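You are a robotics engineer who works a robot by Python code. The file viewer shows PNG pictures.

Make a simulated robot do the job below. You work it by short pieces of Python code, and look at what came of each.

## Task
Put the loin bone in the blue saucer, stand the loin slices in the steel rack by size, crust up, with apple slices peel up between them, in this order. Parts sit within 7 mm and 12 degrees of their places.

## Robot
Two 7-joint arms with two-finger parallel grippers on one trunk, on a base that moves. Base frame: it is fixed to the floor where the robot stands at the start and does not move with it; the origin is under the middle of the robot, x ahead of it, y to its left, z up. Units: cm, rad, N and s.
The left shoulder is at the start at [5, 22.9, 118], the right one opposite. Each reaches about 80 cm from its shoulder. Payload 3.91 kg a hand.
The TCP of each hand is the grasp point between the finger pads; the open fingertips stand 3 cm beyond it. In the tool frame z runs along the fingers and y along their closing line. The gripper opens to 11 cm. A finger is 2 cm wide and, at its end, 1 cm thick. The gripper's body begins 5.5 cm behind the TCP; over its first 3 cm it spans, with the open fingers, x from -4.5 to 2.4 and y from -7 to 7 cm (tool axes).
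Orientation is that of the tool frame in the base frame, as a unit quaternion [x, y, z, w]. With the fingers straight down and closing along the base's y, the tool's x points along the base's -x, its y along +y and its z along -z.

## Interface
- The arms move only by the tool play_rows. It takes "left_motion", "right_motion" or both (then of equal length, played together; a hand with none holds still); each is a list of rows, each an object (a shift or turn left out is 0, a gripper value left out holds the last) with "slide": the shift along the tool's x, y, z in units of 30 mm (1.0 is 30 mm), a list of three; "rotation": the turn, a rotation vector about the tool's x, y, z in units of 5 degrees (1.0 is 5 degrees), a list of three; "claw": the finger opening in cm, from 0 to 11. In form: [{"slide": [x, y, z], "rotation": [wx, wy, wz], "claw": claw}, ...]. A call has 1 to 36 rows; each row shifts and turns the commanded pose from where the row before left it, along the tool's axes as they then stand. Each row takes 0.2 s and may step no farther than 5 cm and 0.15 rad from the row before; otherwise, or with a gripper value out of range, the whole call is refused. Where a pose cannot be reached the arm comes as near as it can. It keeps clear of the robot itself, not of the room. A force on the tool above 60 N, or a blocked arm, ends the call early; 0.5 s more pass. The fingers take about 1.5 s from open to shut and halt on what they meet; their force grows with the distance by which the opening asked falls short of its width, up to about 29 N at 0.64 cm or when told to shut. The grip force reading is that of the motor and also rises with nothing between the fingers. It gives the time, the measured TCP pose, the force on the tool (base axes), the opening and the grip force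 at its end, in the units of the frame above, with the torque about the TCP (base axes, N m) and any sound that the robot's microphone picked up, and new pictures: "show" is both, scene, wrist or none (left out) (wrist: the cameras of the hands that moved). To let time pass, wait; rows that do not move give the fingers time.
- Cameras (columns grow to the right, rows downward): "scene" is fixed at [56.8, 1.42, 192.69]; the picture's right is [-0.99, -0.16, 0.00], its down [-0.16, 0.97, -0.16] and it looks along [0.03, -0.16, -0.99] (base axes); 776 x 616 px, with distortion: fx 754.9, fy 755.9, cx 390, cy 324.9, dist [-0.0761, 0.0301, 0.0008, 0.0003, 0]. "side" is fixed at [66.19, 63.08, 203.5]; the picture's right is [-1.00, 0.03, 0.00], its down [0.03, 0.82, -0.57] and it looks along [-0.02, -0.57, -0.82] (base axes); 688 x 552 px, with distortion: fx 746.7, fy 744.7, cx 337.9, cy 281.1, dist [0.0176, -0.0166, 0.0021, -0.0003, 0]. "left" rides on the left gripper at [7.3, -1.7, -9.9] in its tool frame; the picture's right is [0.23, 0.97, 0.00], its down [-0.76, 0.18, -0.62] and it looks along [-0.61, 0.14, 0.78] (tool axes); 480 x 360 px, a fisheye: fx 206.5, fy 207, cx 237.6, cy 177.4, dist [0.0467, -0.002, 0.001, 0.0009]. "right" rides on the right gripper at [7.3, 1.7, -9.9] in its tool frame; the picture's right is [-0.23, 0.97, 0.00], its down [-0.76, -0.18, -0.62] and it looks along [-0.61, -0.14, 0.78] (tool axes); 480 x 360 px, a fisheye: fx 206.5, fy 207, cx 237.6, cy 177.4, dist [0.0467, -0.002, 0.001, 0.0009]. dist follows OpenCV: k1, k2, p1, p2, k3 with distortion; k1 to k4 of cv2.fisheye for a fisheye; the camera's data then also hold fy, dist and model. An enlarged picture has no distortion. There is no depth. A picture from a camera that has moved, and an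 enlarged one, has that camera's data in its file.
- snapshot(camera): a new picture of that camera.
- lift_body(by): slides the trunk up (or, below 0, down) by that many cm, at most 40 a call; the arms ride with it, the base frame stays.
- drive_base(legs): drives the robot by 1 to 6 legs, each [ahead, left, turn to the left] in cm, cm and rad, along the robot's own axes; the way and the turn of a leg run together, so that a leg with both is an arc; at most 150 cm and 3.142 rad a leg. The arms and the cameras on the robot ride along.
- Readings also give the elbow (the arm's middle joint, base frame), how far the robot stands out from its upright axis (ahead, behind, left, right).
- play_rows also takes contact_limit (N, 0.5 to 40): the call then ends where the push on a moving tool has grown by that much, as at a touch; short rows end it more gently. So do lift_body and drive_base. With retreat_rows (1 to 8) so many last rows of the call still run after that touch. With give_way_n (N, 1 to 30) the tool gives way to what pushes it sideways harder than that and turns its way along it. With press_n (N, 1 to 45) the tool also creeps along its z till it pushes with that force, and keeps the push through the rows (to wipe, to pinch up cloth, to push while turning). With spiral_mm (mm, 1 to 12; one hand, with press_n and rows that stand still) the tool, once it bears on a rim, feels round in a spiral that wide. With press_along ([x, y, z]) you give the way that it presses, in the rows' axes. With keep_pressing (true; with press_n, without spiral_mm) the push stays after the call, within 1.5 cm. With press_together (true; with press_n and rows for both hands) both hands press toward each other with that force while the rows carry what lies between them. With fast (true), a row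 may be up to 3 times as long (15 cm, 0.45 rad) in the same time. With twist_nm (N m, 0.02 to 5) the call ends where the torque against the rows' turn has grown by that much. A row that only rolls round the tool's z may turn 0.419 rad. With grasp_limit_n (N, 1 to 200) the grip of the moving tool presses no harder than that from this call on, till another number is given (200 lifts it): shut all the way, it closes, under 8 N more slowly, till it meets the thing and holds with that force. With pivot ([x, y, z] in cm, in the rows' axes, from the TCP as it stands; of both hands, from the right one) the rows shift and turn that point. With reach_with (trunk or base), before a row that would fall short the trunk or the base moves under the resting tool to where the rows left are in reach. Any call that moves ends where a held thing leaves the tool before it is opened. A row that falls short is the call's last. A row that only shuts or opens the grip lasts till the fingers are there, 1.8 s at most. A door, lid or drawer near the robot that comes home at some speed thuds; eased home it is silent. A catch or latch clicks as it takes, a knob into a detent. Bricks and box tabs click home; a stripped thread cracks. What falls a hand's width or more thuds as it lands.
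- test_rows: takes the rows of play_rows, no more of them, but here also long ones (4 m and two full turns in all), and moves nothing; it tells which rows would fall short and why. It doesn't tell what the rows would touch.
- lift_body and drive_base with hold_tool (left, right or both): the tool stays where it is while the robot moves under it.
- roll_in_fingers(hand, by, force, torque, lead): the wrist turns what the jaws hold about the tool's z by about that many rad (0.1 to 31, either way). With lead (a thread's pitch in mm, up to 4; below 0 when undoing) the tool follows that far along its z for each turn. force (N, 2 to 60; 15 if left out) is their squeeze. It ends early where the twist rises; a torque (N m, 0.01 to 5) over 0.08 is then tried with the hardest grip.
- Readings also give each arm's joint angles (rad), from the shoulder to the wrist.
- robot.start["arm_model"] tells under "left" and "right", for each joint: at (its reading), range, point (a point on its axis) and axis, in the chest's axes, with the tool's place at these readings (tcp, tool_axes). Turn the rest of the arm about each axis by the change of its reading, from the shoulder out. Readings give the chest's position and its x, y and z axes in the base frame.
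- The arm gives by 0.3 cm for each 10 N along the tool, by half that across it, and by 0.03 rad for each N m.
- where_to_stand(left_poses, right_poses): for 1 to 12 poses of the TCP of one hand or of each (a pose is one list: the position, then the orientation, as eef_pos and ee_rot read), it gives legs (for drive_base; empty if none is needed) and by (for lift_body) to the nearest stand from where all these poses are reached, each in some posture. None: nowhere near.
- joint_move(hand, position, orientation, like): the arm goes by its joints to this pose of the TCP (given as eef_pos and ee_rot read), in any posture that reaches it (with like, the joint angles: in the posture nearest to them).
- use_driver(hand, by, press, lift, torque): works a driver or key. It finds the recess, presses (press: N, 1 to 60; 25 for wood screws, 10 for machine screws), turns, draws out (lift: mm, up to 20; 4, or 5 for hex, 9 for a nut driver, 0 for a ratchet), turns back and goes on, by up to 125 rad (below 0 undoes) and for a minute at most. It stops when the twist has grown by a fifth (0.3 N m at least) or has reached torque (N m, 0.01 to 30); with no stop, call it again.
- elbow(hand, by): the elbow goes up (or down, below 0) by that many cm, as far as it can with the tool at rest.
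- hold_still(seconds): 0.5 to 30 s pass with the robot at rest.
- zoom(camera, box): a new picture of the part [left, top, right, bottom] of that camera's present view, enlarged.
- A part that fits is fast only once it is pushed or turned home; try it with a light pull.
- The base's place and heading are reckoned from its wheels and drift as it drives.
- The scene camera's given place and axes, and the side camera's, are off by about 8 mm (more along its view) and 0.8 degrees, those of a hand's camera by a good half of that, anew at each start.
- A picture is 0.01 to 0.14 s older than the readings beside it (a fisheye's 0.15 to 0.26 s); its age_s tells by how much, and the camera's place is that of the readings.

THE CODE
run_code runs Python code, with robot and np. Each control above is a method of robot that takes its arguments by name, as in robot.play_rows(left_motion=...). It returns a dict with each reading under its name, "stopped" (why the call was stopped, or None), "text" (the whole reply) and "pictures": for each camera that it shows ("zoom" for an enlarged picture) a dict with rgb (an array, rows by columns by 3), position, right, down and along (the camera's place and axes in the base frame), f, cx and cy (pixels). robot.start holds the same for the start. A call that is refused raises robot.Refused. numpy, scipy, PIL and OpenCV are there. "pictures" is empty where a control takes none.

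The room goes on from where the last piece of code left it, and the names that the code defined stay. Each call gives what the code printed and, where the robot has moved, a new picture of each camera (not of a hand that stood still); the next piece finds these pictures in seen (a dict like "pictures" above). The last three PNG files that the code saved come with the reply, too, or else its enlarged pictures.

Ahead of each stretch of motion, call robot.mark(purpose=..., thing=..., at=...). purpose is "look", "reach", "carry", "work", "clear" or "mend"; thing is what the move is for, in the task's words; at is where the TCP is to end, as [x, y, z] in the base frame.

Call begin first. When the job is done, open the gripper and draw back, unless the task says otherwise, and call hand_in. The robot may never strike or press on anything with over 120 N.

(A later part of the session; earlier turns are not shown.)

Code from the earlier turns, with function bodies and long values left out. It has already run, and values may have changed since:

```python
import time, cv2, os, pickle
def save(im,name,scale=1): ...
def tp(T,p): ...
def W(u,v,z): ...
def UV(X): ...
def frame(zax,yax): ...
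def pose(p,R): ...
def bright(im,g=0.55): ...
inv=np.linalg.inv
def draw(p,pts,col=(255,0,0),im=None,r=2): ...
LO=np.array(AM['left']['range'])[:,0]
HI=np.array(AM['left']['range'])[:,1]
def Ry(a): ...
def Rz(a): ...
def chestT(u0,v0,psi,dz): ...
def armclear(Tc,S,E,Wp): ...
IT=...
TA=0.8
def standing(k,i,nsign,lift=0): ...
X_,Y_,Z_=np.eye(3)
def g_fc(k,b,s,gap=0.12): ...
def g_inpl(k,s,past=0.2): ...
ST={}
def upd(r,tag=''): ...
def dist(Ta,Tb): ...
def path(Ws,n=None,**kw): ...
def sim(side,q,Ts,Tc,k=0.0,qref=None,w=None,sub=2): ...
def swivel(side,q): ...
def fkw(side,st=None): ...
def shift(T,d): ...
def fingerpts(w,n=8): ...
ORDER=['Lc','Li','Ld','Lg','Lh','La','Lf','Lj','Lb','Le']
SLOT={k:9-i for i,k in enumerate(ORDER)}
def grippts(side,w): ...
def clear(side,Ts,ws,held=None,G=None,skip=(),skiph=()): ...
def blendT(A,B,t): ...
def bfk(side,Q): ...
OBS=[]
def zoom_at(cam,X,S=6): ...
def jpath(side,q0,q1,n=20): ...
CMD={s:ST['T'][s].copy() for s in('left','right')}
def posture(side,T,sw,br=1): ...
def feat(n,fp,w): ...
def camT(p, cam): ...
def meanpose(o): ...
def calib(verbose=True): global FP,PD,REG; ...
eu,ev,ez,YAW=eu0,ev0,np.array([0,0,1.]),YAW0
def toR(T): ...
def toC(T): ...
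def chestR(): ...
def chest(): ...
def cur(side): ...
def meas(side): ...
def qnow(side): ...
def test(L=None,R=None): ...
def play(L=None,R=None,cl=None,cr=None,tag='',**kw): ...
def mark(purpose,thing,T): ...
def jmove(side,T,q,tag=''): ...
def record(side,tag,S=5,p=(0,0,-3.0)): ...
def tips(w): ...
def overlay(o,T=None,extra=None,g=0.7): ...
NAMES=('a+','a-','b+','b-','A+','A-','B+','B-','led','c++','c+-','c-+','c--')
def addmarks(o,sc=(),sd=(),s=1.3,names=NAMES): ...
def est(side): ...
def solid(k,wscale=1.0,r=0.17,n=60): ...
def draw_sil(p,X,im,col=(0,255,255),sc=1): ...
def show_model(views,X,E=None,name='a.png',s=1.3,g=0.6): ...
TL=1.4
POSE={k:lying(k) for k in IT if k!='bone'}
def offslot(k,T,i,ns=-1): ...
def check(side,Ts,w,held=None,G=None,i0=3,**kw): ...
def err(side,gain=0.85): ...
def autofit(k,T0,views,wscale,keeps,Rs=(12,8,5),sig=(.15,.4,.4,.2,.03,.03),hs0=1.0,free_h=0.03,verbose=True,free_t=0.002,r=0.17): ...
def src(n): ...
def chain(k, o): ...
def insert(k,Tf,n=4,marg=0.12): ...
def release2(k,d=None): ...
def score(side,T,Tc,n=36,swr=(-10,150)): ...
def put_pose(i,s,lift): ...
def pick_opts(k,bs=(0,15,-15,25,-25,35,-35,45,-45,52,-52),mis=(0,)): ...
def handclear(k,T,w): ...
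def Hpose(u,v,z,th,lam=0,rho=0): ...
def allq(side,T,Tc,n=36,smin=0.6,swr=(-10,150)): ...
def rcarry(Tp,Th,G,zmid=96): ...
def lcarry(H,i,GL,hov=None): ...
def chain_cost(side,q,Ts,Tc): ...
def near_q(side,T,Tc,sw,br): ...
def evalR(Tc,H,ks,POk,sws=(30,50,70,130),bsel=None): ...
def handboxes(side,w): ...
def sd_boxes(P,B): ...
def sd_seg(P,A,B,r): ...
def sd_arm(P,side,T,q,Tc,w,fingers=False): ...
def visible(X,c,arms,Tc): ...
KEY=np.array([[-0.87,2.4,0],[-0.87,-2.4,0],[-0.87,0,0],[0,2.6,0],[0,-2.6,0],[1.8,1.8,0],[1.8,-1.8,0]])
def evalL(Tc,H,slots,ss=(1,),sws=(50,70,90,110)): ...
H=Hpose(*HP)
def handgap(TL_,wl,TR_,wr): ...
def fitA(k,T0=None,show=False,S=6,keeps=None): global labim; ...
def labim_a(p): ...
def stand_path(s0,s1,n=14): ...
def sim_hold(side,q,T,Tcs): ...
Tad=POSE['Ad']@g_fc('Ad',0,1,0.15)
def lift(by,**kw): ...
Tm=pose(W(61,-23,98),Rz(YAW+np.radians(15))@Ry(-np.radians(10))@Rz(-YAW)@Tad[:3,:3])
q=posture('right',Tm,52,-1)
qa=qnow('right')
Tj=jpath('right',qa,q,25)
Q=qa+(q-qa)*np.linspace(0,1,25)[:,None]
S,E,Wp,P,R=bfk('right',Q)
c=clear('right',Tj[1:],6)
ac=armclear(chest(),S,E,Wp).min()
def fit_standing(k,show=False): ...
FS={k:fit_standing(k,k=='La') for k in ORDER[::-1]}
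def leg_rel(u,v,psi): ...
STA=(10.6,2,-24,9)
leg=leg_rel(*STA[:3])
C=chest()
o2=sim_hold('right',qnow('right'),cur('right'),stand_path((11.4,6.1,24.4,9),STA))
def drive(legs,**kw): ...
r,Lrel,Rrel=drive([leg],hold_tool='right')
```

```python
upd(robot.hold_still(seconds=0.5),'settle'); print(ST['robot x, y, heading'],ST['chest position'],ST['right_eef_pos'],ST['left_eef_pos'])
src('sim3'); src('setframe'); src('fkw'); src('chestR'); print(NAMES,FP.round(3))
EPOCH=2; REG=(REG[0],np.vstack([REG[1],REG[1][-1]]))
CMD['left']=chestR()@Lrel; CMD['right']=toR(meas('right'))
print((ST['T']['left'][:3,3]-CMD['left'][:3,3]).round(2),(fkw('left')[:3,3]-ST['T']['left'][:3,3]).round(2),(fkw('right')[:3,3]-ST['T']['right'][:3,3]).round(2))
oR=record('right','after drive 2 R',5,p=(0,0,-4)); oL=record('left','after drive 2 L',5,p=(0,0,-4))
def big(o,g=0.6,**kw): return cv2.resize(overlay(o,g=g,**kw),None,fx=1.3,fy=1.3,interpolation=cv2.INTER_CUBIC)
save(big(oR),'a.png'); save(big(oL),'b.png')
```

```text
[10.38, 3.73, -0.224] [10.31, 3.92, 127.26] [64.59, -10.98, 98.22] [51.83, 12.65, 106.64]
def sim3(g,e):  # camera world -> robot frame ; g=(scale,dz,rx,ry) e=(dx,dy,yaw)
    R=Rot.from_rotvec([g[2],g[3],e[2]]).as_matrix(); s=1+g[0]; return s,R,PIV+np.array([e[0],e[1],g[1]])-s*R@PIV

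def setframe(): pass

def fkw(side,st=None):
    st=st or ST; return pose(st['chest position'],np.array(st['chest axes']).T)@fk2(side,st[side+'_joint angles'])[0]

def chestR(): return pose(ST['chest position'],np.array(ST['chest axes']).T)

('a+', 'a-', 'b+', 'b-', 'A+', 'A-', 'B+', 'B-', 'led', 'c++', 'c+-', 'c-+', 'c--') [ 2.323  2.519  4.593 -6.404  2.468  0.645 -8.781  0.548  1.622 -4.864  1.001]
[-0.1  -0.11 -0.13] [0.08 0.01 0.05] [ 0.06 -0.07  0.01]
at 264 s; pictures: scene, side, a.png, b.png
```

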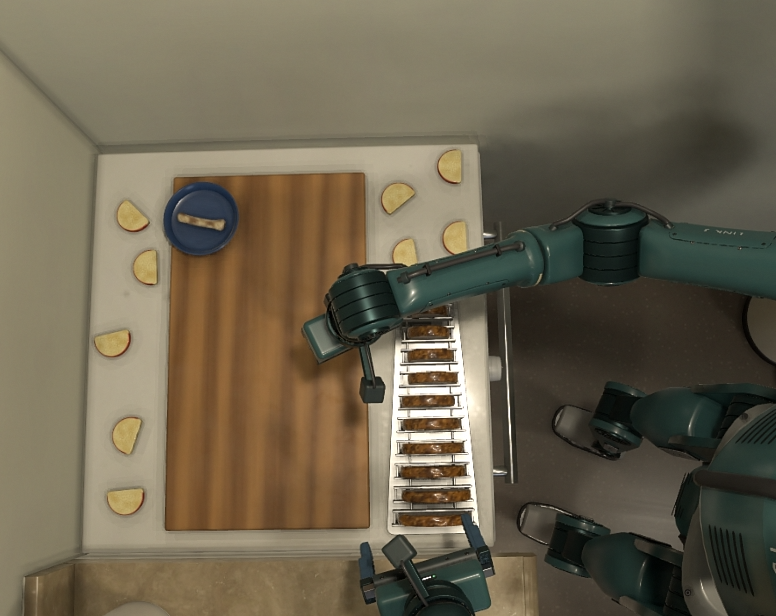

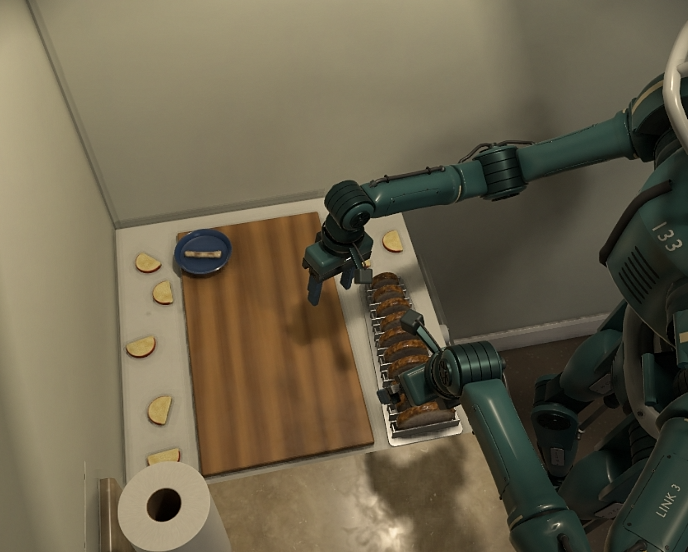

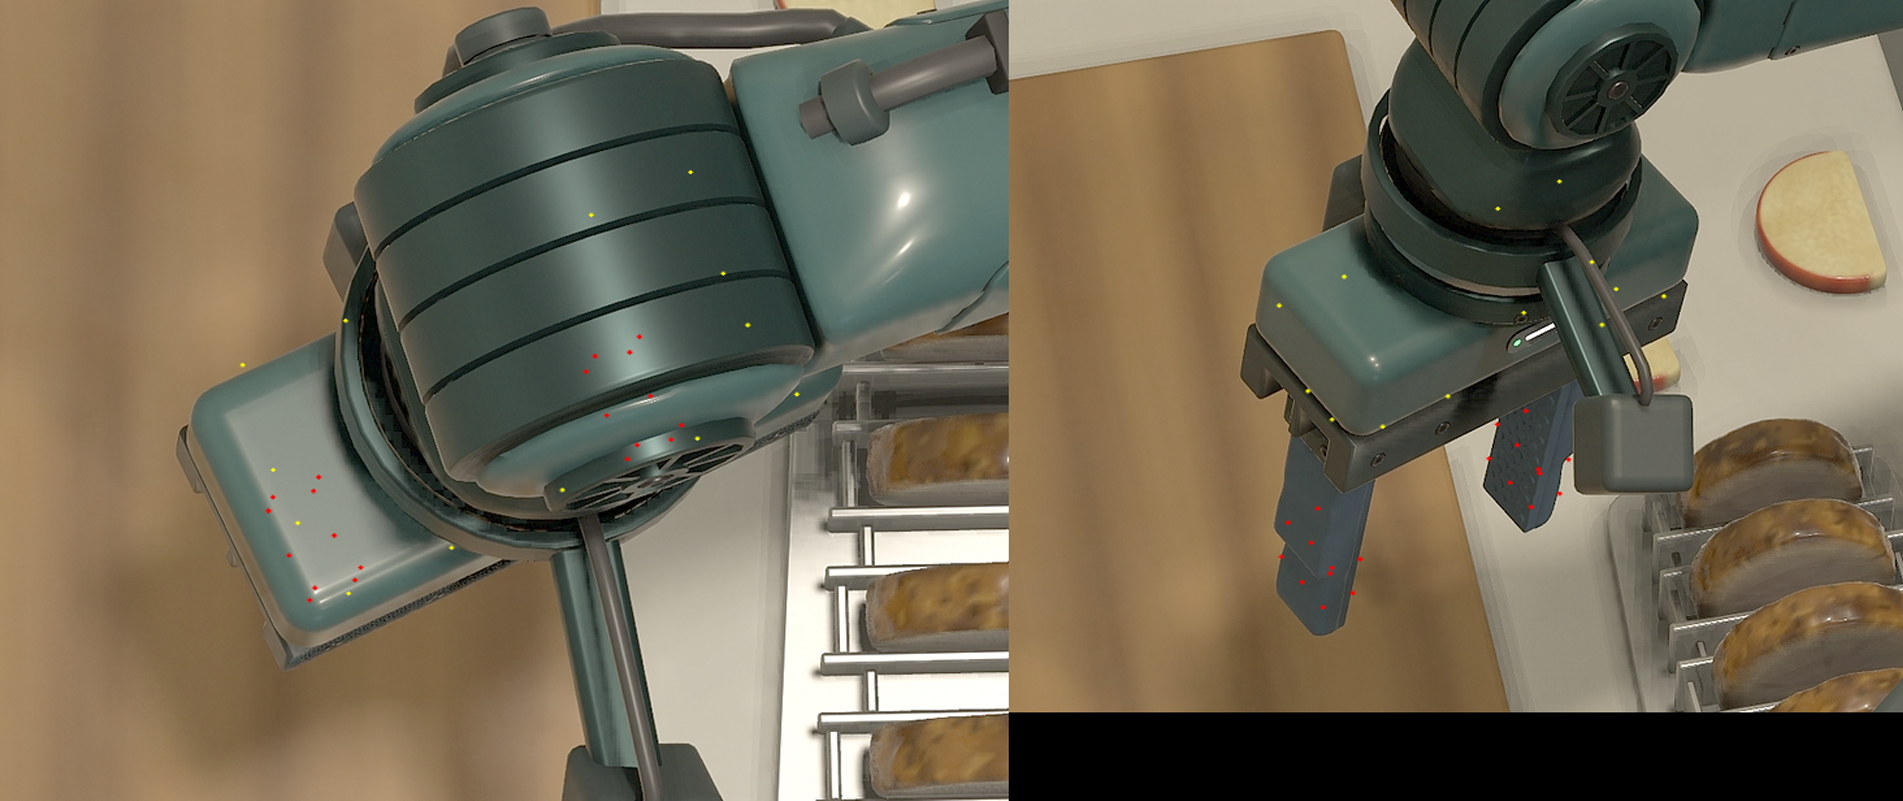

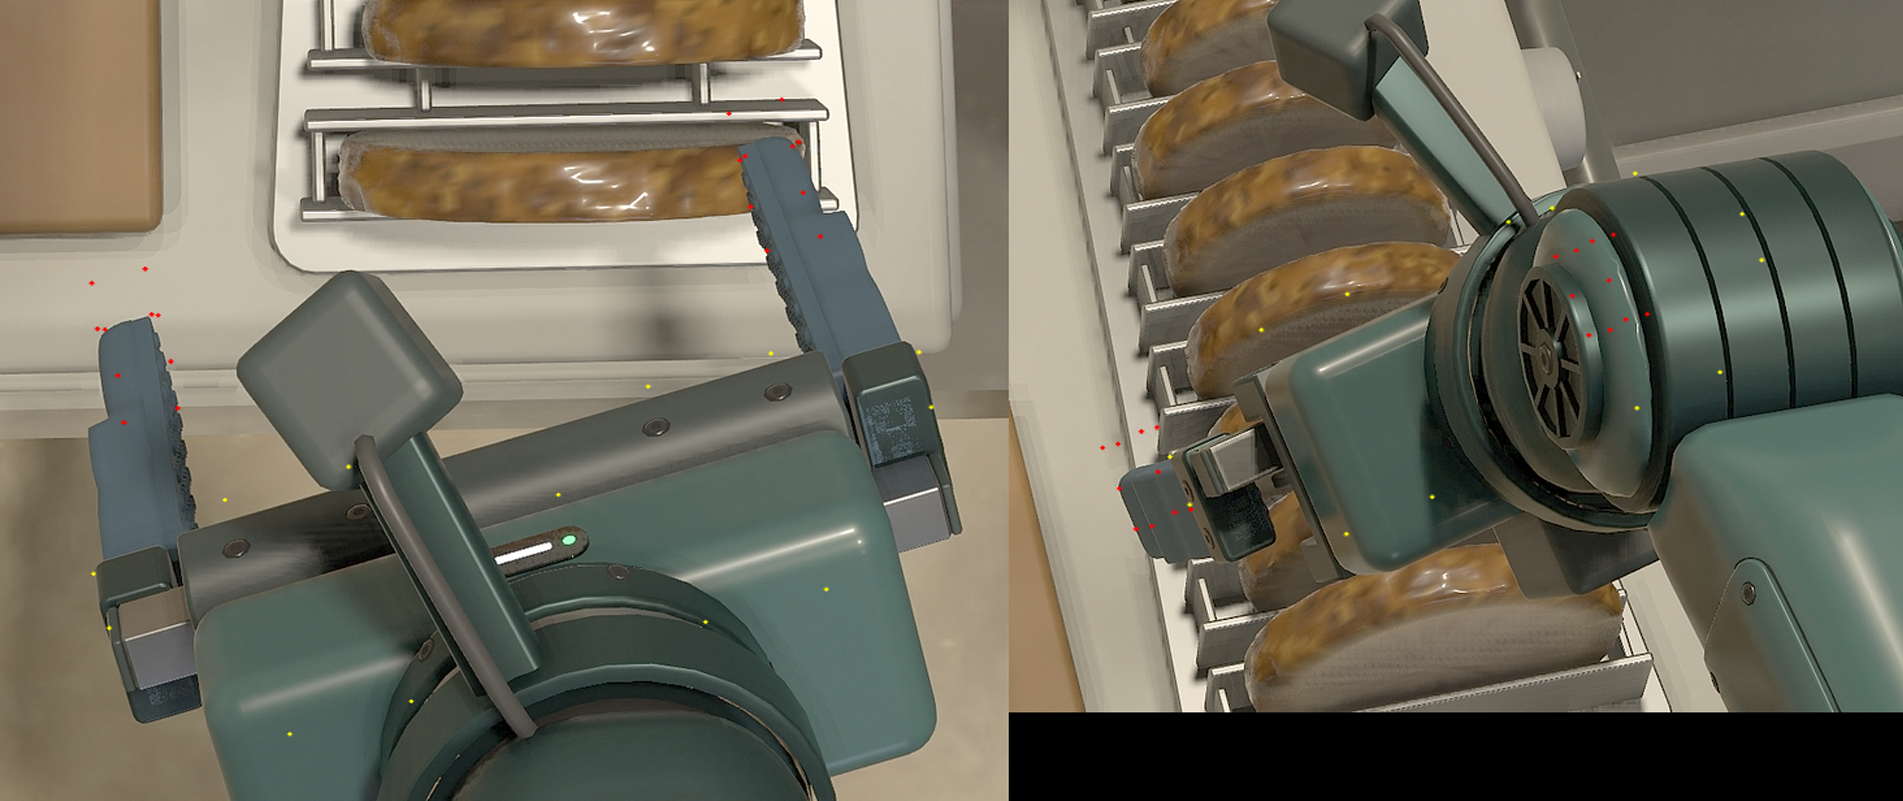

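```python
REG[1][2]=REG[1][1]+[0.05,-0.72,0]
addmarks(oR,sd=[(1378,460),(1443,428),(1655,324),(1517,343)],names=('a+','a-','b+','b-','led'))
addmarks(oL,sc=[(235,548),(358,512),(656,427),(778,391),(568,540)],names=('a+','a-','b+','b-','led'))
m_=oL['marks']['scene']; addmarks(oL,sd=[(1188,490),(1207,535)],names=('c++','c+-','c-+','c--')); oL['marks']['scene']=m_
calib()
save(big(oR),'a.png'); save(big(oL),'b.png')
C=chest(); print(UV(C[:3,3]),np.degrees(np.arctan2(C[1,0],C[0,0])-YAW))
```

```text
{'scene': [], 'sidec': ['b+', 'a+', 'b-', 'led']}
{'scene': ['b-', 'a-', 'a+', 'b+', 'led'], 'sidec': []}
{'scene': [], 'sidec': ['c-+', 'c--']}
g [0.002 0.246 0.001 0.   ] sd [0.001 0.068 0.001 0.001]
e [[0.1175, 0.2682, 0.0005], [0.3415, 1.1083, 0.0181], [0.1669, 0.1481, -0.0015]] sd [0.061 0.069 0.003]
fp [ 2.325  2.518  4.595 -6.396  2.454  0.646 -8.777  0.544  1.626 -4.863  1.007]
   bone hover [-0.   -0.03  0.02] [0.03 0.01 0.1 ]
   Lc hover [-0.    0.04  0.05] [-0.01 -0.01  0.01]
   Lc over slot [ 0.01  0.01 -0.05] [0.01 0.02 0.02]
   Lc aligned [ 0.02  0.02 -0.06] [0.   0.05 0.03]
   after drive 2 R [-0.    0.03 -0.02] [-0.02 -0.02  0.02]
   after drive 2 L [ 0.   -0.03  0.01] [-0.01  0.01 -0.06]
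  big: [('s', 'scene', 'to+', array([-5.8, -1.8]))]
[ 10.708   1.912 126.921] -22.602159365182057
at 264 s; pictures: a.png, b.png
```

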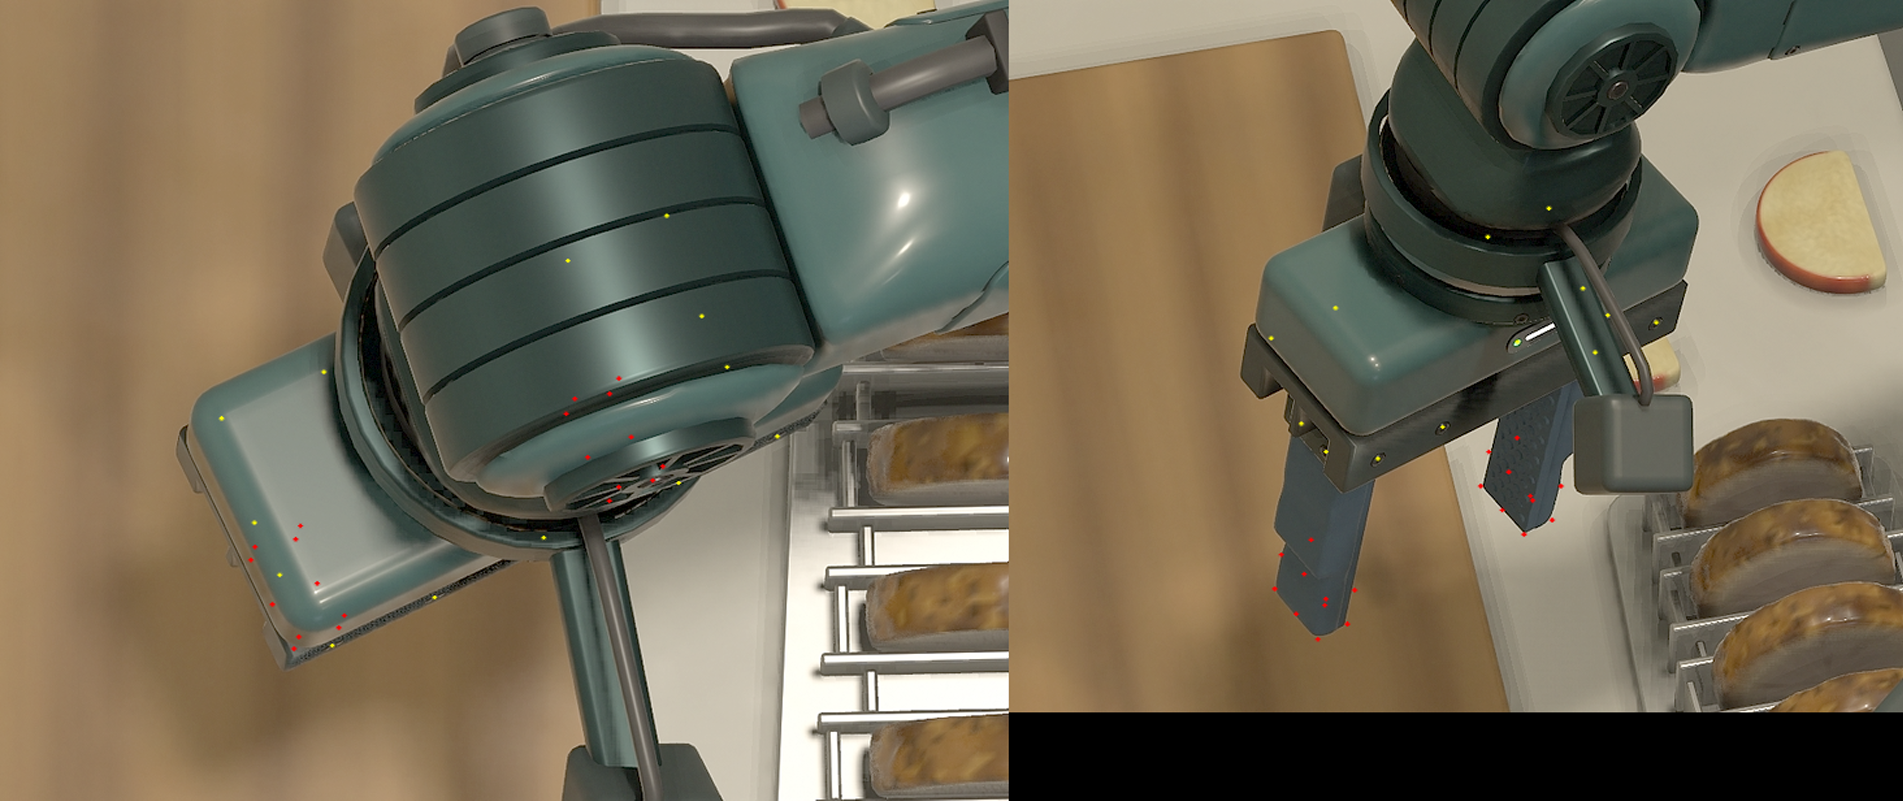

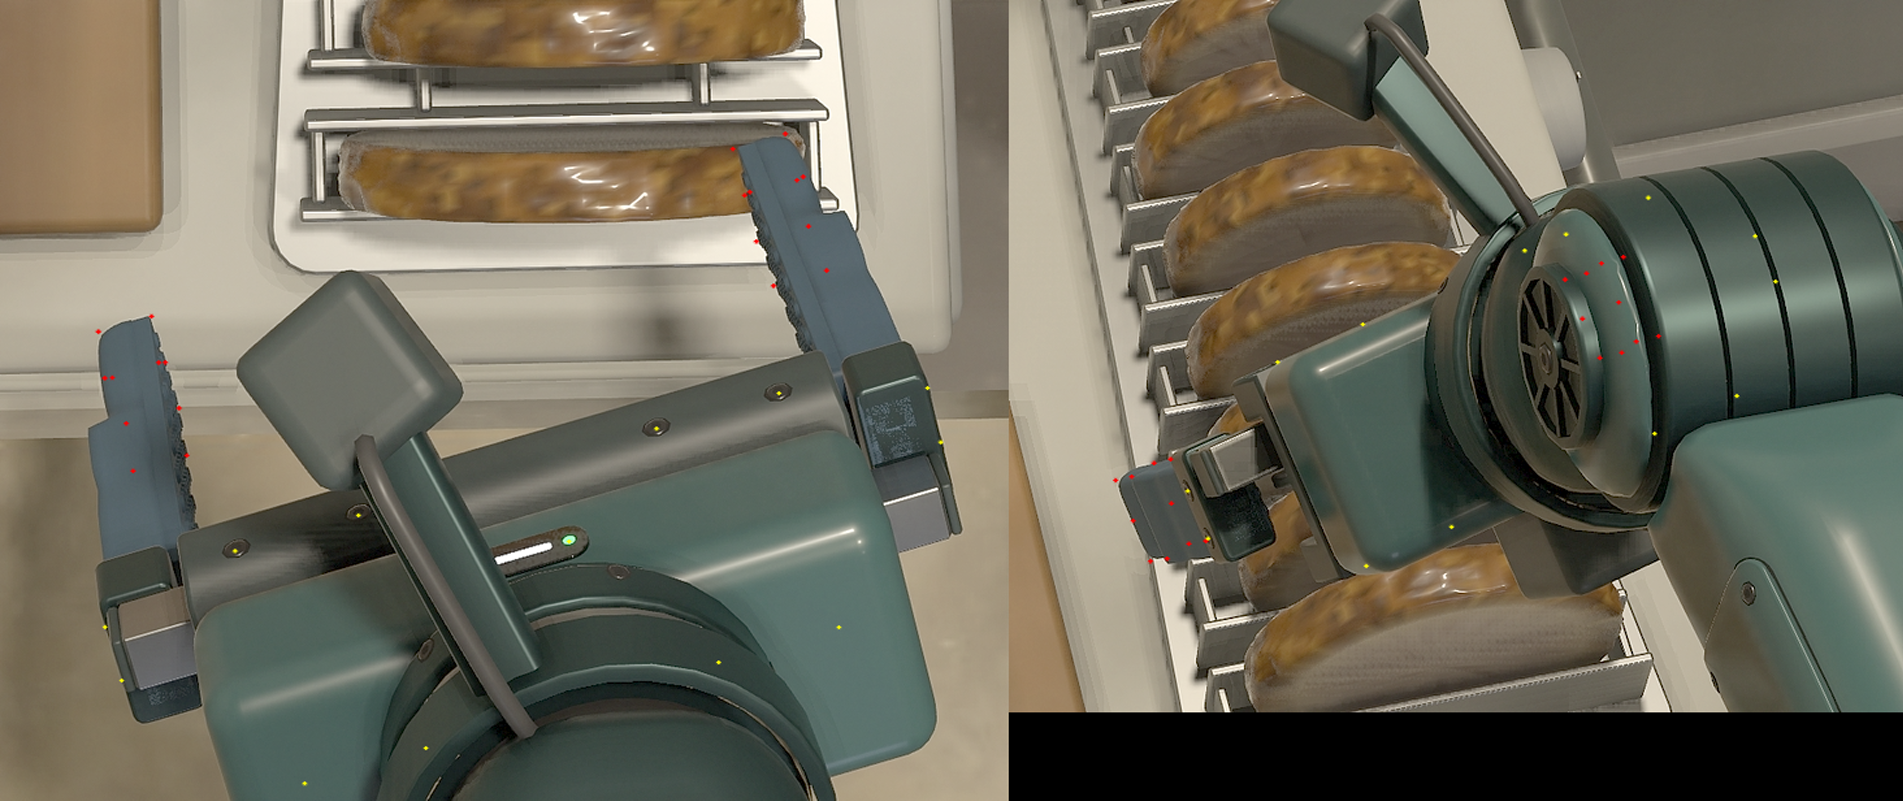

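```python
POSE['Ac']=fitA('Ac')
k='Ad'; POSE[k]=fitA(k,keeps=[lambda P:P[:,1]<1.0,lambda P:np.zeros(len(P),bool)]) if False else POSE[k]
print(UV(POSE[k][:3,3]))
GA=0.13
def reachA(k,G,w=4.7,run=True,Ws=None,L=None,cl=None):
    Tp=shift(POSE[k]@G,ez*0.9); T0=cur('right')
    if Ws is None:
        M=blendT(T0,Tp,0.8); M[:3,3]=T0[:3,3]*0.2+Tp[:3,3]*0.8; M[2,3]=max(M[2,3],Tp[2,3]+6.5); Ws=[T0,M]
    Ts=path(Ws+[shift(Tp,ez*2.5),(Tp,0.5)]); w0=ST['right_width']
    ok=check('right',Ts,[max(w,w0)]*5+[w]*(len(Ts)-5))
    if ok and run:
        mark('reach','apple slice',POSE[k]@G); r=play(R=Ts,cr=[None]*2+[w],tag=k+' reach'); return not r['stopped']
G=g_fc(k,0,1,GA); print(inv(G)[:3,3])
if reachA(k,G):
    o=record('right','Ad hover',6,p=(0,0,0.0)); save(big(o,extra=tp(POSE[k],solid(k,r=0.22)[::7])),'a.png')
    z=robot.zoom(camera='right',box=[180,70,310,200])['pictures']['zoom']; save(bright(z['rgb'],0.7),'b.png')
```

```text
shift [-0.01 -0.04  0.  ] turn [-0.   0.   0.2] h,t scale 1.016 1.0 n [76, 90] inliers 0.88
  Ac [ 45.28 -38.21  85.  ] 0.7
[ 52.81  -35.615  85.   ]
[-1.   -0.88  2.73]
  n 9 step [3.73 0.08] err 0.0 lim j6 0.21 room 10.5 dq 0.06 sw 39 [ 0.74  0.28 -0.68  1.2   0.63 -1.69  1.51]
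   [('Ad', 0.64, 8), ('room', 0.93, 8), ('board', 2.31, 7), ('Ac', 2.92, 8)] every row is in reach
  Ad reach right at [ 53.69 -34.48  88.69] err [0.16 0.02 0.06] [-0.26 -0.21 -0.01] F [-0.1 -0.4  0.2] w 4.68 gf 0.1 q [ 0.74  0.26 -0.66  1.19  0.6  -1.69  1.5 ] sw 38
    t 266.2 stopped None chest z 127.26 []
at 266 s; pictures: scene, right, side, a.png, b.png
```

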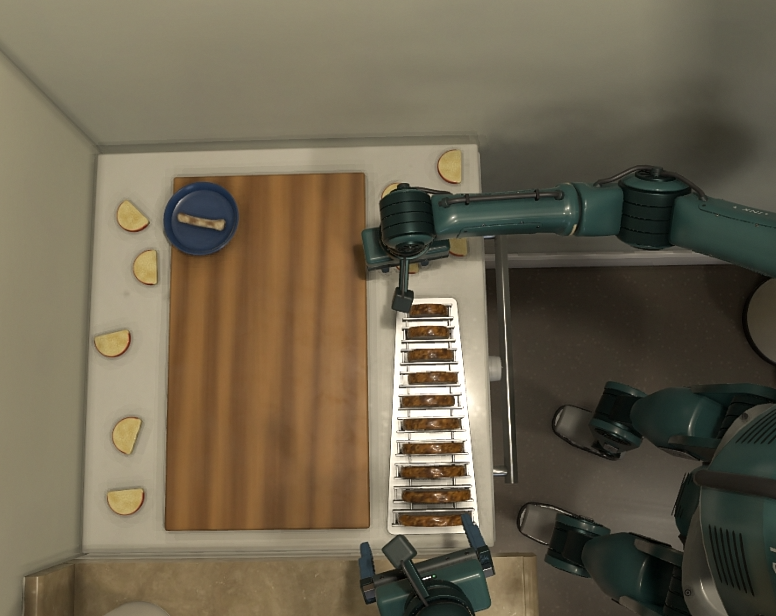

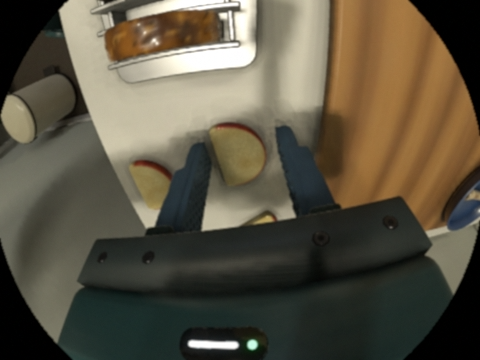

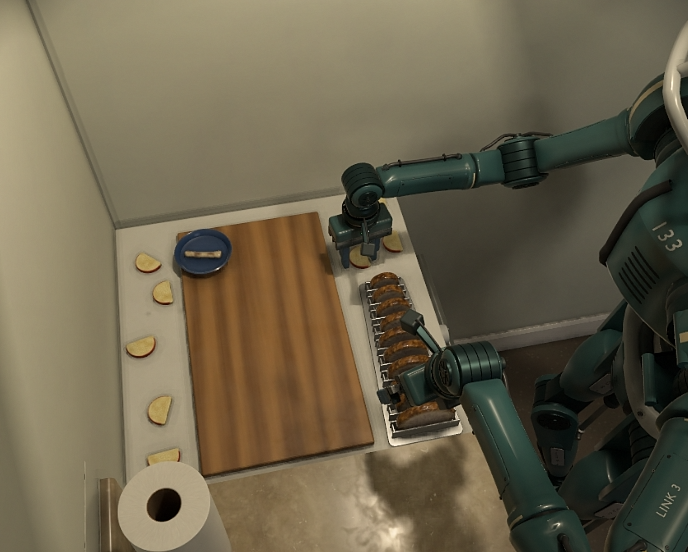

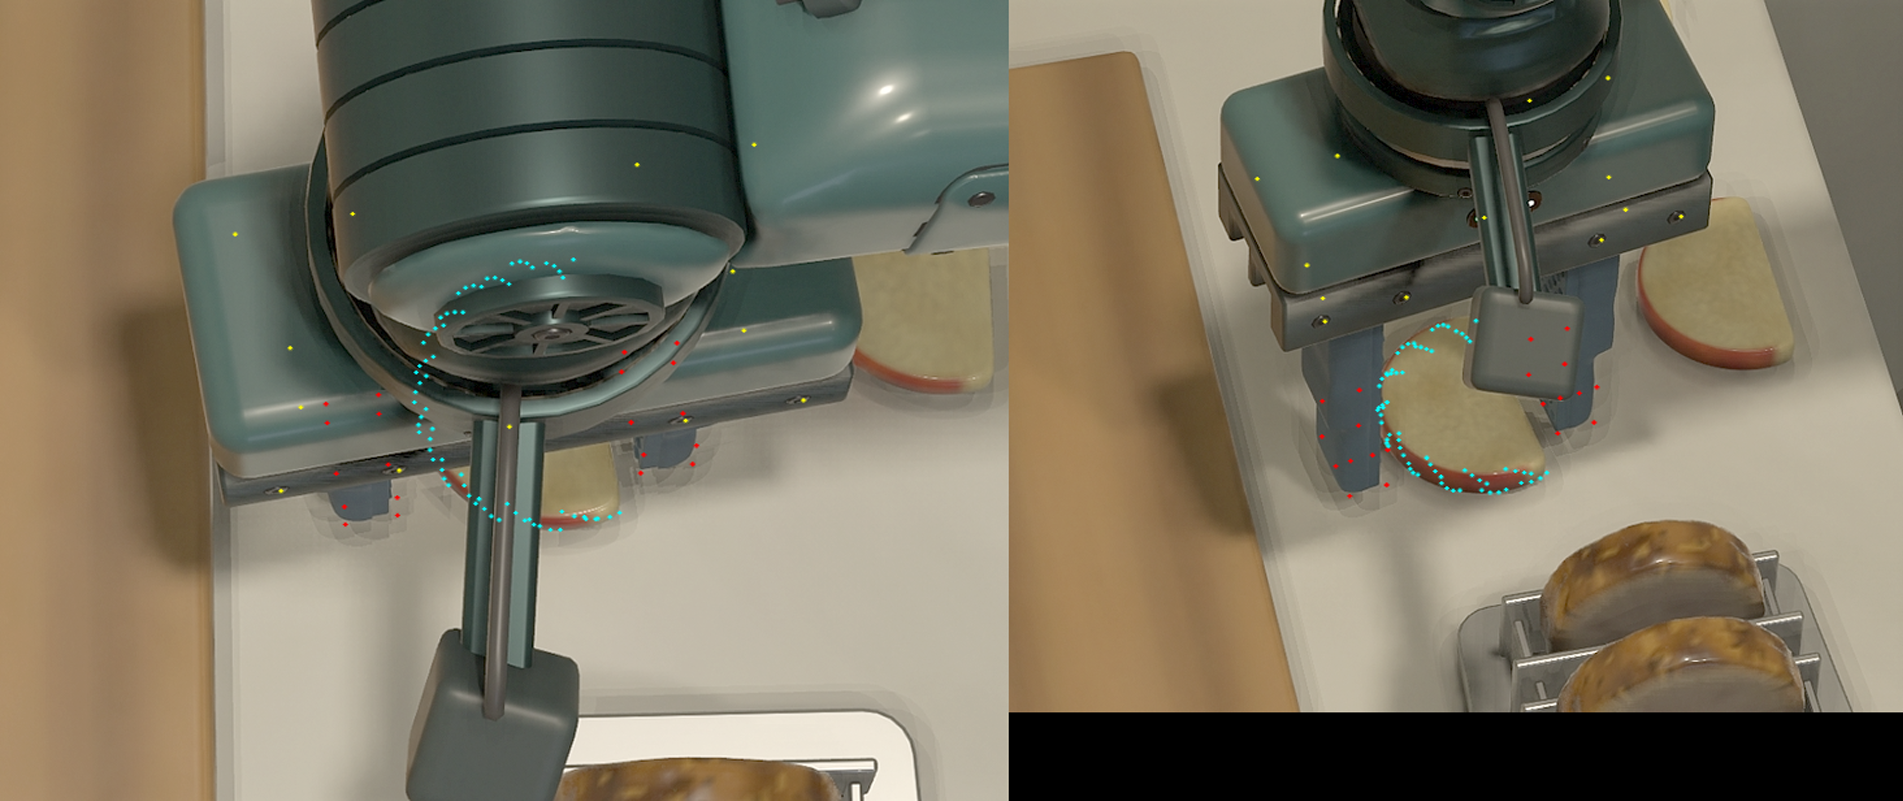

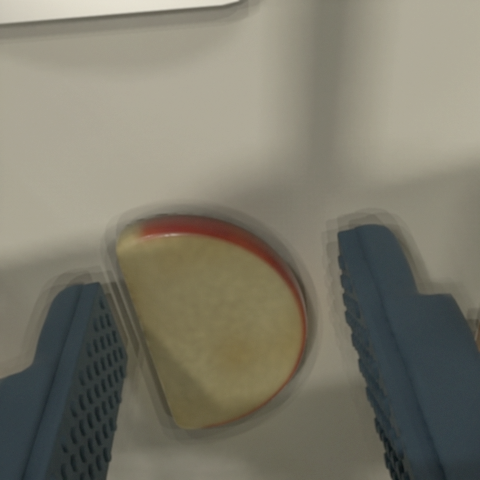

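```python
addmarks(o,sc=[(276,491),(395,470),(681,421),(799,401)],sd=[(1321,321),(1402,298),(1597,240),(1677,217)],names=('a+','a-','b+','b-'))
calib(False); print(REG[1][2],PD[-3:].round(2))
def corner_grasp(k,z,y,gap,off=np.zeros(3)):
    R=frame(z,y); th=TL if k[0]=='L' else TA
    lowc,oth=sorted([R@[sx,0,3] for sx in (-1,1)],key=lambda c:c[2])
    dz=oth[2]-lowc[2]; wgt=max(0,0.5-dz/ (2*0.9))
    ref=lowc*(1-wgt)+oth*wgt
    return pose(off-np.array([ref[0],ref[1],0])+Z_*(-th/2+gap-lowc[2]),R)
G=g_fc(k,0,1,GA); print(inv(G)[:3,3]); Tp=POSE[k]@G
T=shift(Tp,-err('right')); T1=shift(T,ez*0.6)
r=play(R=[blendT(cur('right'),T1,0.5),T1,shift(T,ez*0.25),T],contact_limit=3,tag='down')
print('lowest',tp(meas('right'),fingerpts(4.7,2))[:,2].min().round(2))
if not r['stopped']:
    G_=inv(POSE[k])@est('right'); print(G_[:3,3].round(2),G[:3,3].round(2))
    play(R=[cur('right')],cr=0,tag='grip',grasp_limit_n=7)
    play(R=[cur('right')]*3,tag='settle')
    z=robot.zoom(camera='right',box=[180,70,310,200])['pictures']['zoom']; save(bright(z['rgb'],0.7),'b.png')
```

```text
{'scene': ['b+', 'a+', 'a-', 'b-'], 'sidec': ['b+', 'a+', 'a-', 'b-']}
[ 0.14   0.133 -0.002] [[-0.02  0.02 -0.02 -0.   -0.    0.  ]
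 [-0.01 -0.03  0.01 -0.    0.   -0.  ]
 [ 0.03  0.01  0.01 -0.    0.   -0.  ]]
[ 0.   -0.88  2.73]
  down right at [ 53.6  -35.6   87.78] err [ 0.06 -0.11  0.1 ] [-0.22 -0.09 -0.01] F [-0.2  0.2 -0.5] w 4.68 gf 0.0 q [ 0.75  0.28 -0.68  1.16  0.63 -1.65  1.48] sw 39
    t 267.8 stopped stopped in row 4 (right hand): the force on the tool changed by as much as was asked; the commanded pose now lies on the row's line, as far along as the tool got chest z 127.26 ["stopped in row 4 (right hand): the force on the tool changed by as much as was asked; the commanded pose now lies on the row's line, as far along as the tool got"]
lowest 84.77
at 268 s; pictures: scene, right, side
```

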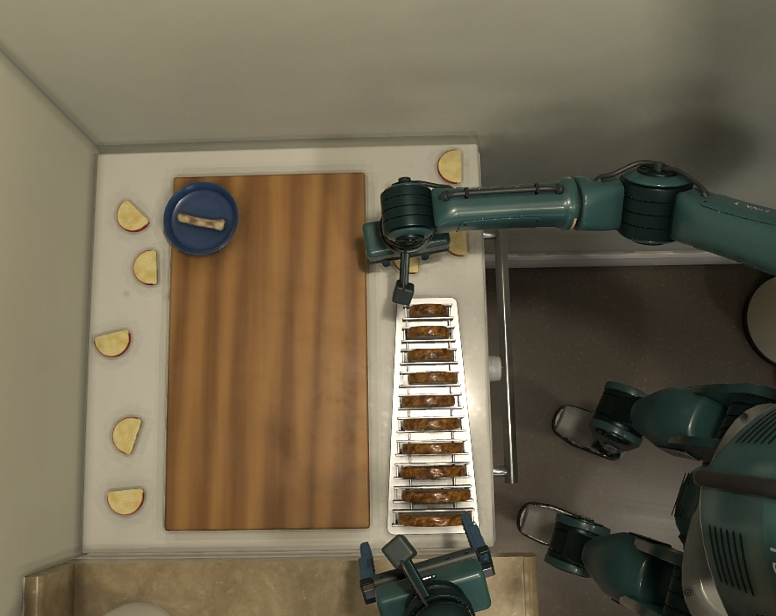

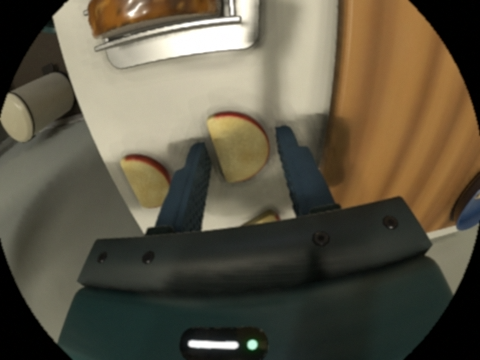

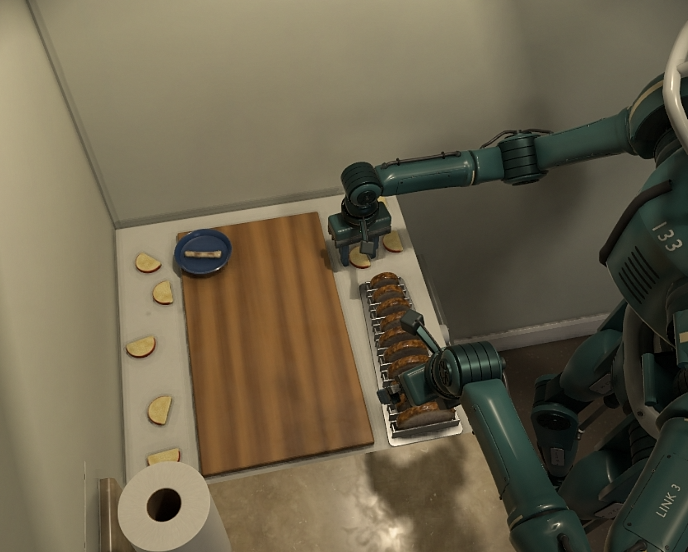

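```python
T=shift(cur('right'),ez*0.07)
play(R=[T,T],cr=[None,0],tag='grip',grasp_limit_n=7)
G_=inv(POSE[k])@meas('right'); print(G_[:3,3].round(2),G[:3,3].round(2))
z=robot.zoom(camera='right',box=[180,70,310,200])['pictures']['zoom']; save(bright(z['rgb'],0.7),'b.png')
```

```text
grip right at [ 53.56 -35.46  87.84] err [-0.04  0.15 -0.01] [ 0.32 -0.06 -0.01] F [-0.2 -1.   0.3] w 3.41 gf 4.6 q [ 0.74  0.28 -0.68  1.16  0.63 -1.65  1.48] sw 39
    t 269.1 stopped None chest z 127.27 []
[0.76 0.04 2.84] [0.88 0.   2.73]
at 269 s; pictures: scene, right, side, b.png
```

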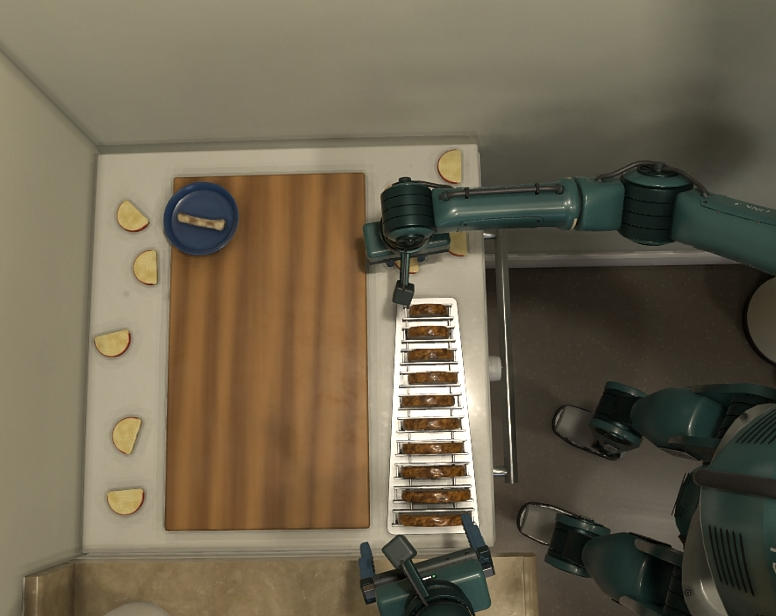

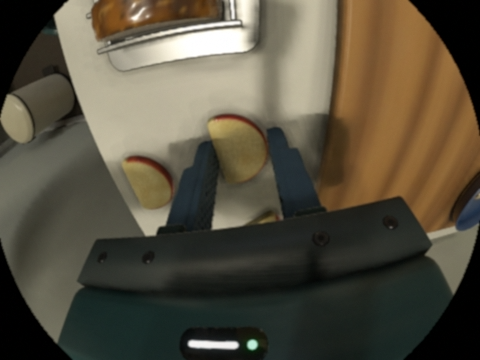

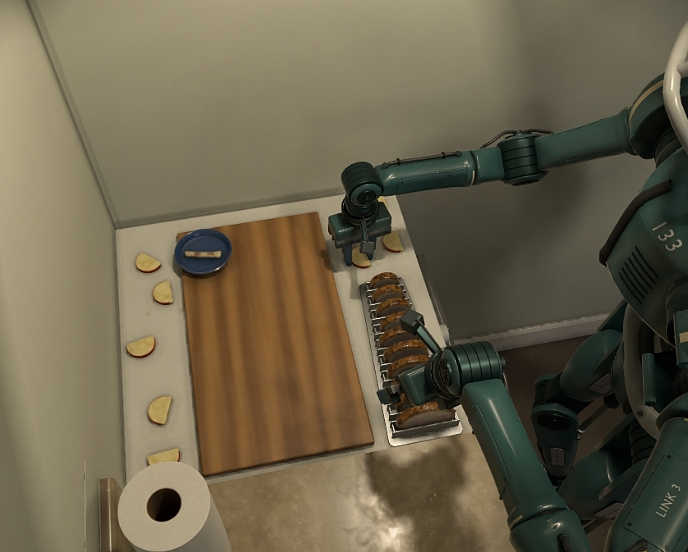

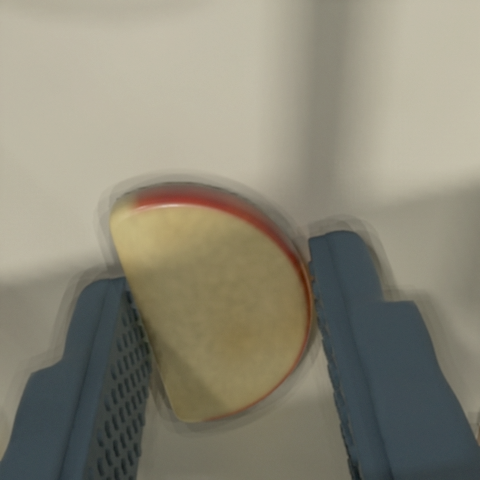

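```python
def held_grip(k,G_):   # centred between the pads, flat side flush
    g=G_.copy(); g[0,3]=IT[k]['h']/2-IT[k]['d']; return g
GRa=held_grip(k,G_)
def check2(L,R,wl,wr,held=None,G=None,Gl=None,skipL=(),skipR=(),i0=2,verbose=True):
    n=max(len(L or []),len(R or [])); Tc=chest(); res={}; ok=True
    P={'left':(list(L)+[L[-1]]*(n-len(L))) if L else [cur('left')]*n,'right':(list(R)+[R[-1]]*(n-len(R))) if R else [cur('right')]*n}
    ws={s:(w if hasattr(w,'__len__') else [w]*n) for s,w in(('left',wl),('right',wr))}; Q={}
    for s,Ts,sk,g in(('left',L,skipL,Gl),('right',R,skipR,G)):
        if not Ts: Q[s]=np.tile(qnow(s),(n,1)); continue
        o=sim(s,qnow(s),P[s],Tc); Q[s]=np.array([a[0] for a in o]); m=np.minimum(Q[s]-LO,HI-Q[s]); j=np.unravel_index(m.argmin(),m.shape)[1]
        A=[cur(s)]+P[s]; st_=np.array([dist(a,b) for a,b in zip(A[:-1],A[1:])]).max(0); i1=min(i0,n-1)
        c=clear(s,P[s][i1:],ws[s][i1:],held if g is not None else None,g,skip=tuple(sk)+((held,) if held else ()))
        e=max(a[1][0]+10*a[1][1] for a in o); rm=min(a[3] for a in o)
        if verbose: print('  ',s,'n',len(Ts),'step',st_.round(2),'err %.1f lim j%d %.2f room %.1f dq %.2f sw %.0f'%(e,j+1,m.min(),rm,np.abs(np.diff(np.vstack([qnow(s),Q[s]]),axis=0)).max(),swivel(s,Q[s][-1])),Q[s][-1].round(2),[(b,a[0],a[1]+i1) for a,b in c[:3]])
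        ok&=c[0][0][0]>0.2 and rm>1.5 and e<0.3
    hg=[handgap(P['left'][i],ws['left'][i],P['right'][i],ws['right'][i]) for i in range(n)]
    ag=min(min(sd_arm(tp(P[a][i],grippts(a,ws[a][i])[::3]),b,P[b][i],Q[b][i],Tc,ws[b][i]).min() for a,b in(('left','right'),('right','left'))) for i in range(0,n,2))
    t=test(L=L,R=R); print('   hands',np.round(hg,1)[-8:],'min %.1f arms %.1f'%(min(hg),ag),t)
    return ok and min(hg)>0.3 and ag>1 and t=='every row is in reach'
def back(T,d): return shift(T,-T[:3,2]*d)
GL=g_inpl('Aa',1,0.1)
def meet_rows(G,H,pre=2.2,Lway=None):
    R=path(rcarry(cur('right'),H@G,G)); T=H@GL
    Lw=Lway or [cur('left')]
    L=path(Lw+[back(T,9),(back(T,pre+2),0.8),(back(T,pre),0.5)]); n=max(len(L),len(R)+3)
    return path(Lw+[back(T,9),(back(T,pre+2),0.8),(back(T,pre),0.5)],n=n),path(rcarry(cur('right'),H@G,G),n=max(len(R),n-4))
L,R=meet_rows(GRa,H,pre=3.2)
print(check2(L,R,[11]*3+[6.4]*(len(L)-3),3.4,k,GRa))
qL=sim('left',qnow('left'),L+[H@GL],chest())[-1][0]
for i in(0,3): print(chain_cost('left',qL,path(lcarry(H,i,GL)),chest()))
qR=sim('right',qnow('right'),R,chest())[-1][0]
arms=[('left',back(H@GL,3.2),qL,6.4),('right',H@GRa,qR,3.5)]; print([visible(tp(H,KEY),c,arms,chest()) for c in('scene','side')])
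```

```text
left n 16 step [2.03 0.12] err 0.0 lim j4 0.22 room 15.9 dq 0.20 sw 85 [ 1.36  0.26 -1.52  0.94 -0.87  1.49 -1.48] [('Lc', 11.04, 2), ('La', 11.09, 15), ('Lh', 11.11, 15)]
   right n 12 step [3.31 0.11] err 0.0 lim j6 0.26 room 9.4 dq 0.13 sw 28 [ 0.5   0.3  -0.48  1.91  0.9  -1.51  1.38] [('held/room', 2.99, 2), ('held/Le', 3.15, 3), ('room', 3.21, 2)]
   hands [8.4 6.4 5.5 4.7 3.1 2.2 2.2 2.2] min 2.2 arms 7.1 every row is in reach
True
(np.float64(2.1035081410110346), np.float64(0.16991277439057292), np.float64(19.69000000033928), np.float64(0.16667927710178498), array([ 1.464, -0.232, -2.096,  0.949, -1.352,  1.106, -0.021]))
(np.float64(1.6114744838018644), np.float64(0.44072998160446275), np.float64(19.690000000016507), np.float64(0.17858866433500953), array([ 1.553,  0.077, -2.125,  1.443, -1.512,  1.019,  0.177]))
[array([ True,  True,  True,  True,  True,  True,  True]), array([ True,  True,  True,  True,  True,  True,  True])]
at 269 s; pictures: scene, side
```

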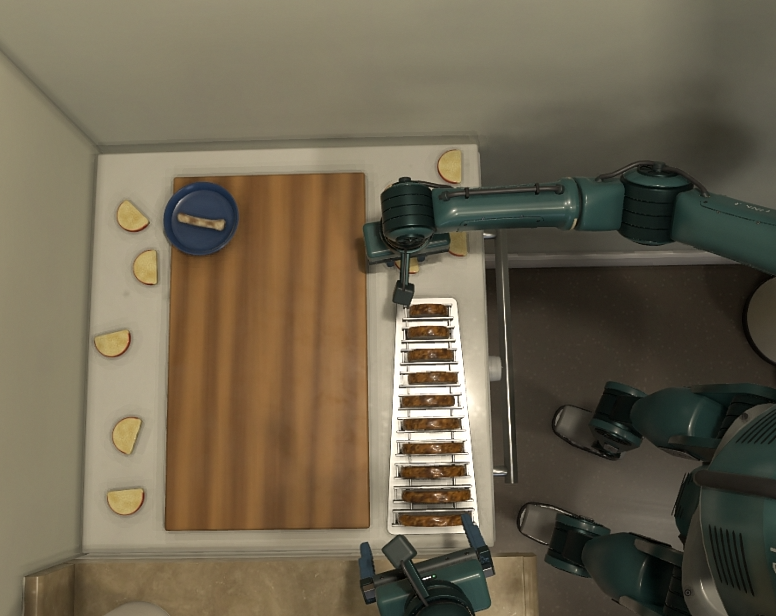

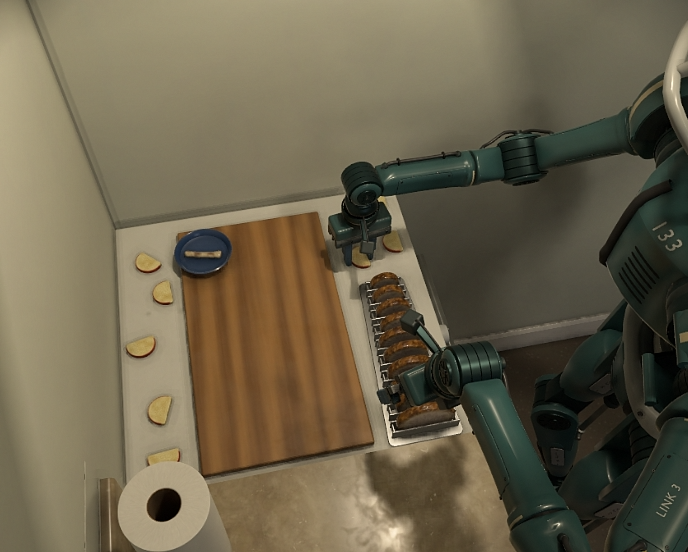

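```python
mark('carry','apple slice',H@GRa)
r=play(L=L,R=R,cl=[None]*2+[6.4],tag='meet')
def record2(tag,X,S=6):
    sc=zoom_at('scene',X,S); sd=zoom_at('side',X,S); out=[]
    for s in('left','right'):
        o=dict(tag=tag+' '+s,side=s,T=ST['T'][s].copy(),F=fkw(s),C=CMD[s].copy(),w=ST[s+'_width'],scene=sc,sidec=sd,epoch=EPOCH); OBS.append(o); out.append(o)
    return out
def over2(os,extra=None,g=0.6,s=1.3,Ts=None):
    ims=[]
    for c,cam in(('scene','scene'),('sidec','side')):
        p=camT(os[0][c],cam); im=bright(p['rgb'],g)
        for j,o in enumerate(os):
            T=toC(meanpose(o)) if Ts is None else Ts[j]; F=np.array([feat(n,FP,o['w']) for n in NAMES]); im=draw(p,tp(T,tips(o['w'])),(255,0,0),im,1.0); im=draw(p,tp(T,F),(255,255,0),im,1.0)
        im=cv2.resize(np.pad(im,((0,616-im.shape[0]),(0,0),(0,0))),None,fx=s,fy=s,interpolation=cv2.INTER_CUBIC)
        if extra is not None: draw_sil(p,extra,im,sc=s)
        ims.append(im)
    return np.hstack(ims)
oL,oR=record2('meet 1',H[:3,3]+ez*2,5)
Ta=meas('right')@inv(GRa); save(over2([oL,oR],tp(Ta,solid(k,r=0.22))),'a.png')
zl=robot.zoom(camera='left',box=[175,70,305,200])['pictures']['zoom']; zr=robot.zoom(camera='right',box=[175,70,305,200])['pictures']['zoom']; save(cv2.resize(np.hstack([bright(zl['rgb'],0.6),bright(zr['rgb'],0.6)]),None,fx=1.5,fy=1.5,interpolation=cv2.INTER_CUBIC),'b.png')
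```

```text
meet left at [ 56.94 -16.96 104.62] err [-0.13 -0.13  0.13] [-0.    0.08  0.03] F [ 0.2  0.8 -0.3] w 6.37 gf 0.0 q [ 1.35  0.25 -1.47  0.93 -0.91  1.51 -1.46] sw 82
  meet right at [ 52.16 -19.98 103.29] err [-0.03 -0.01  0.1 ] [ 0.36  0.18 -0.05] F [ 0.4 -0.1 -1.1] w 3.45 gf 4.9 q [ 0.51  0.3  -0.48  1.9   0.91 -1.51  1.39] sw 28
    t 272.5 stopped None chest z 127.24 []
at 273 s; pictures: scene, right, left, side, a.png, b.png
```

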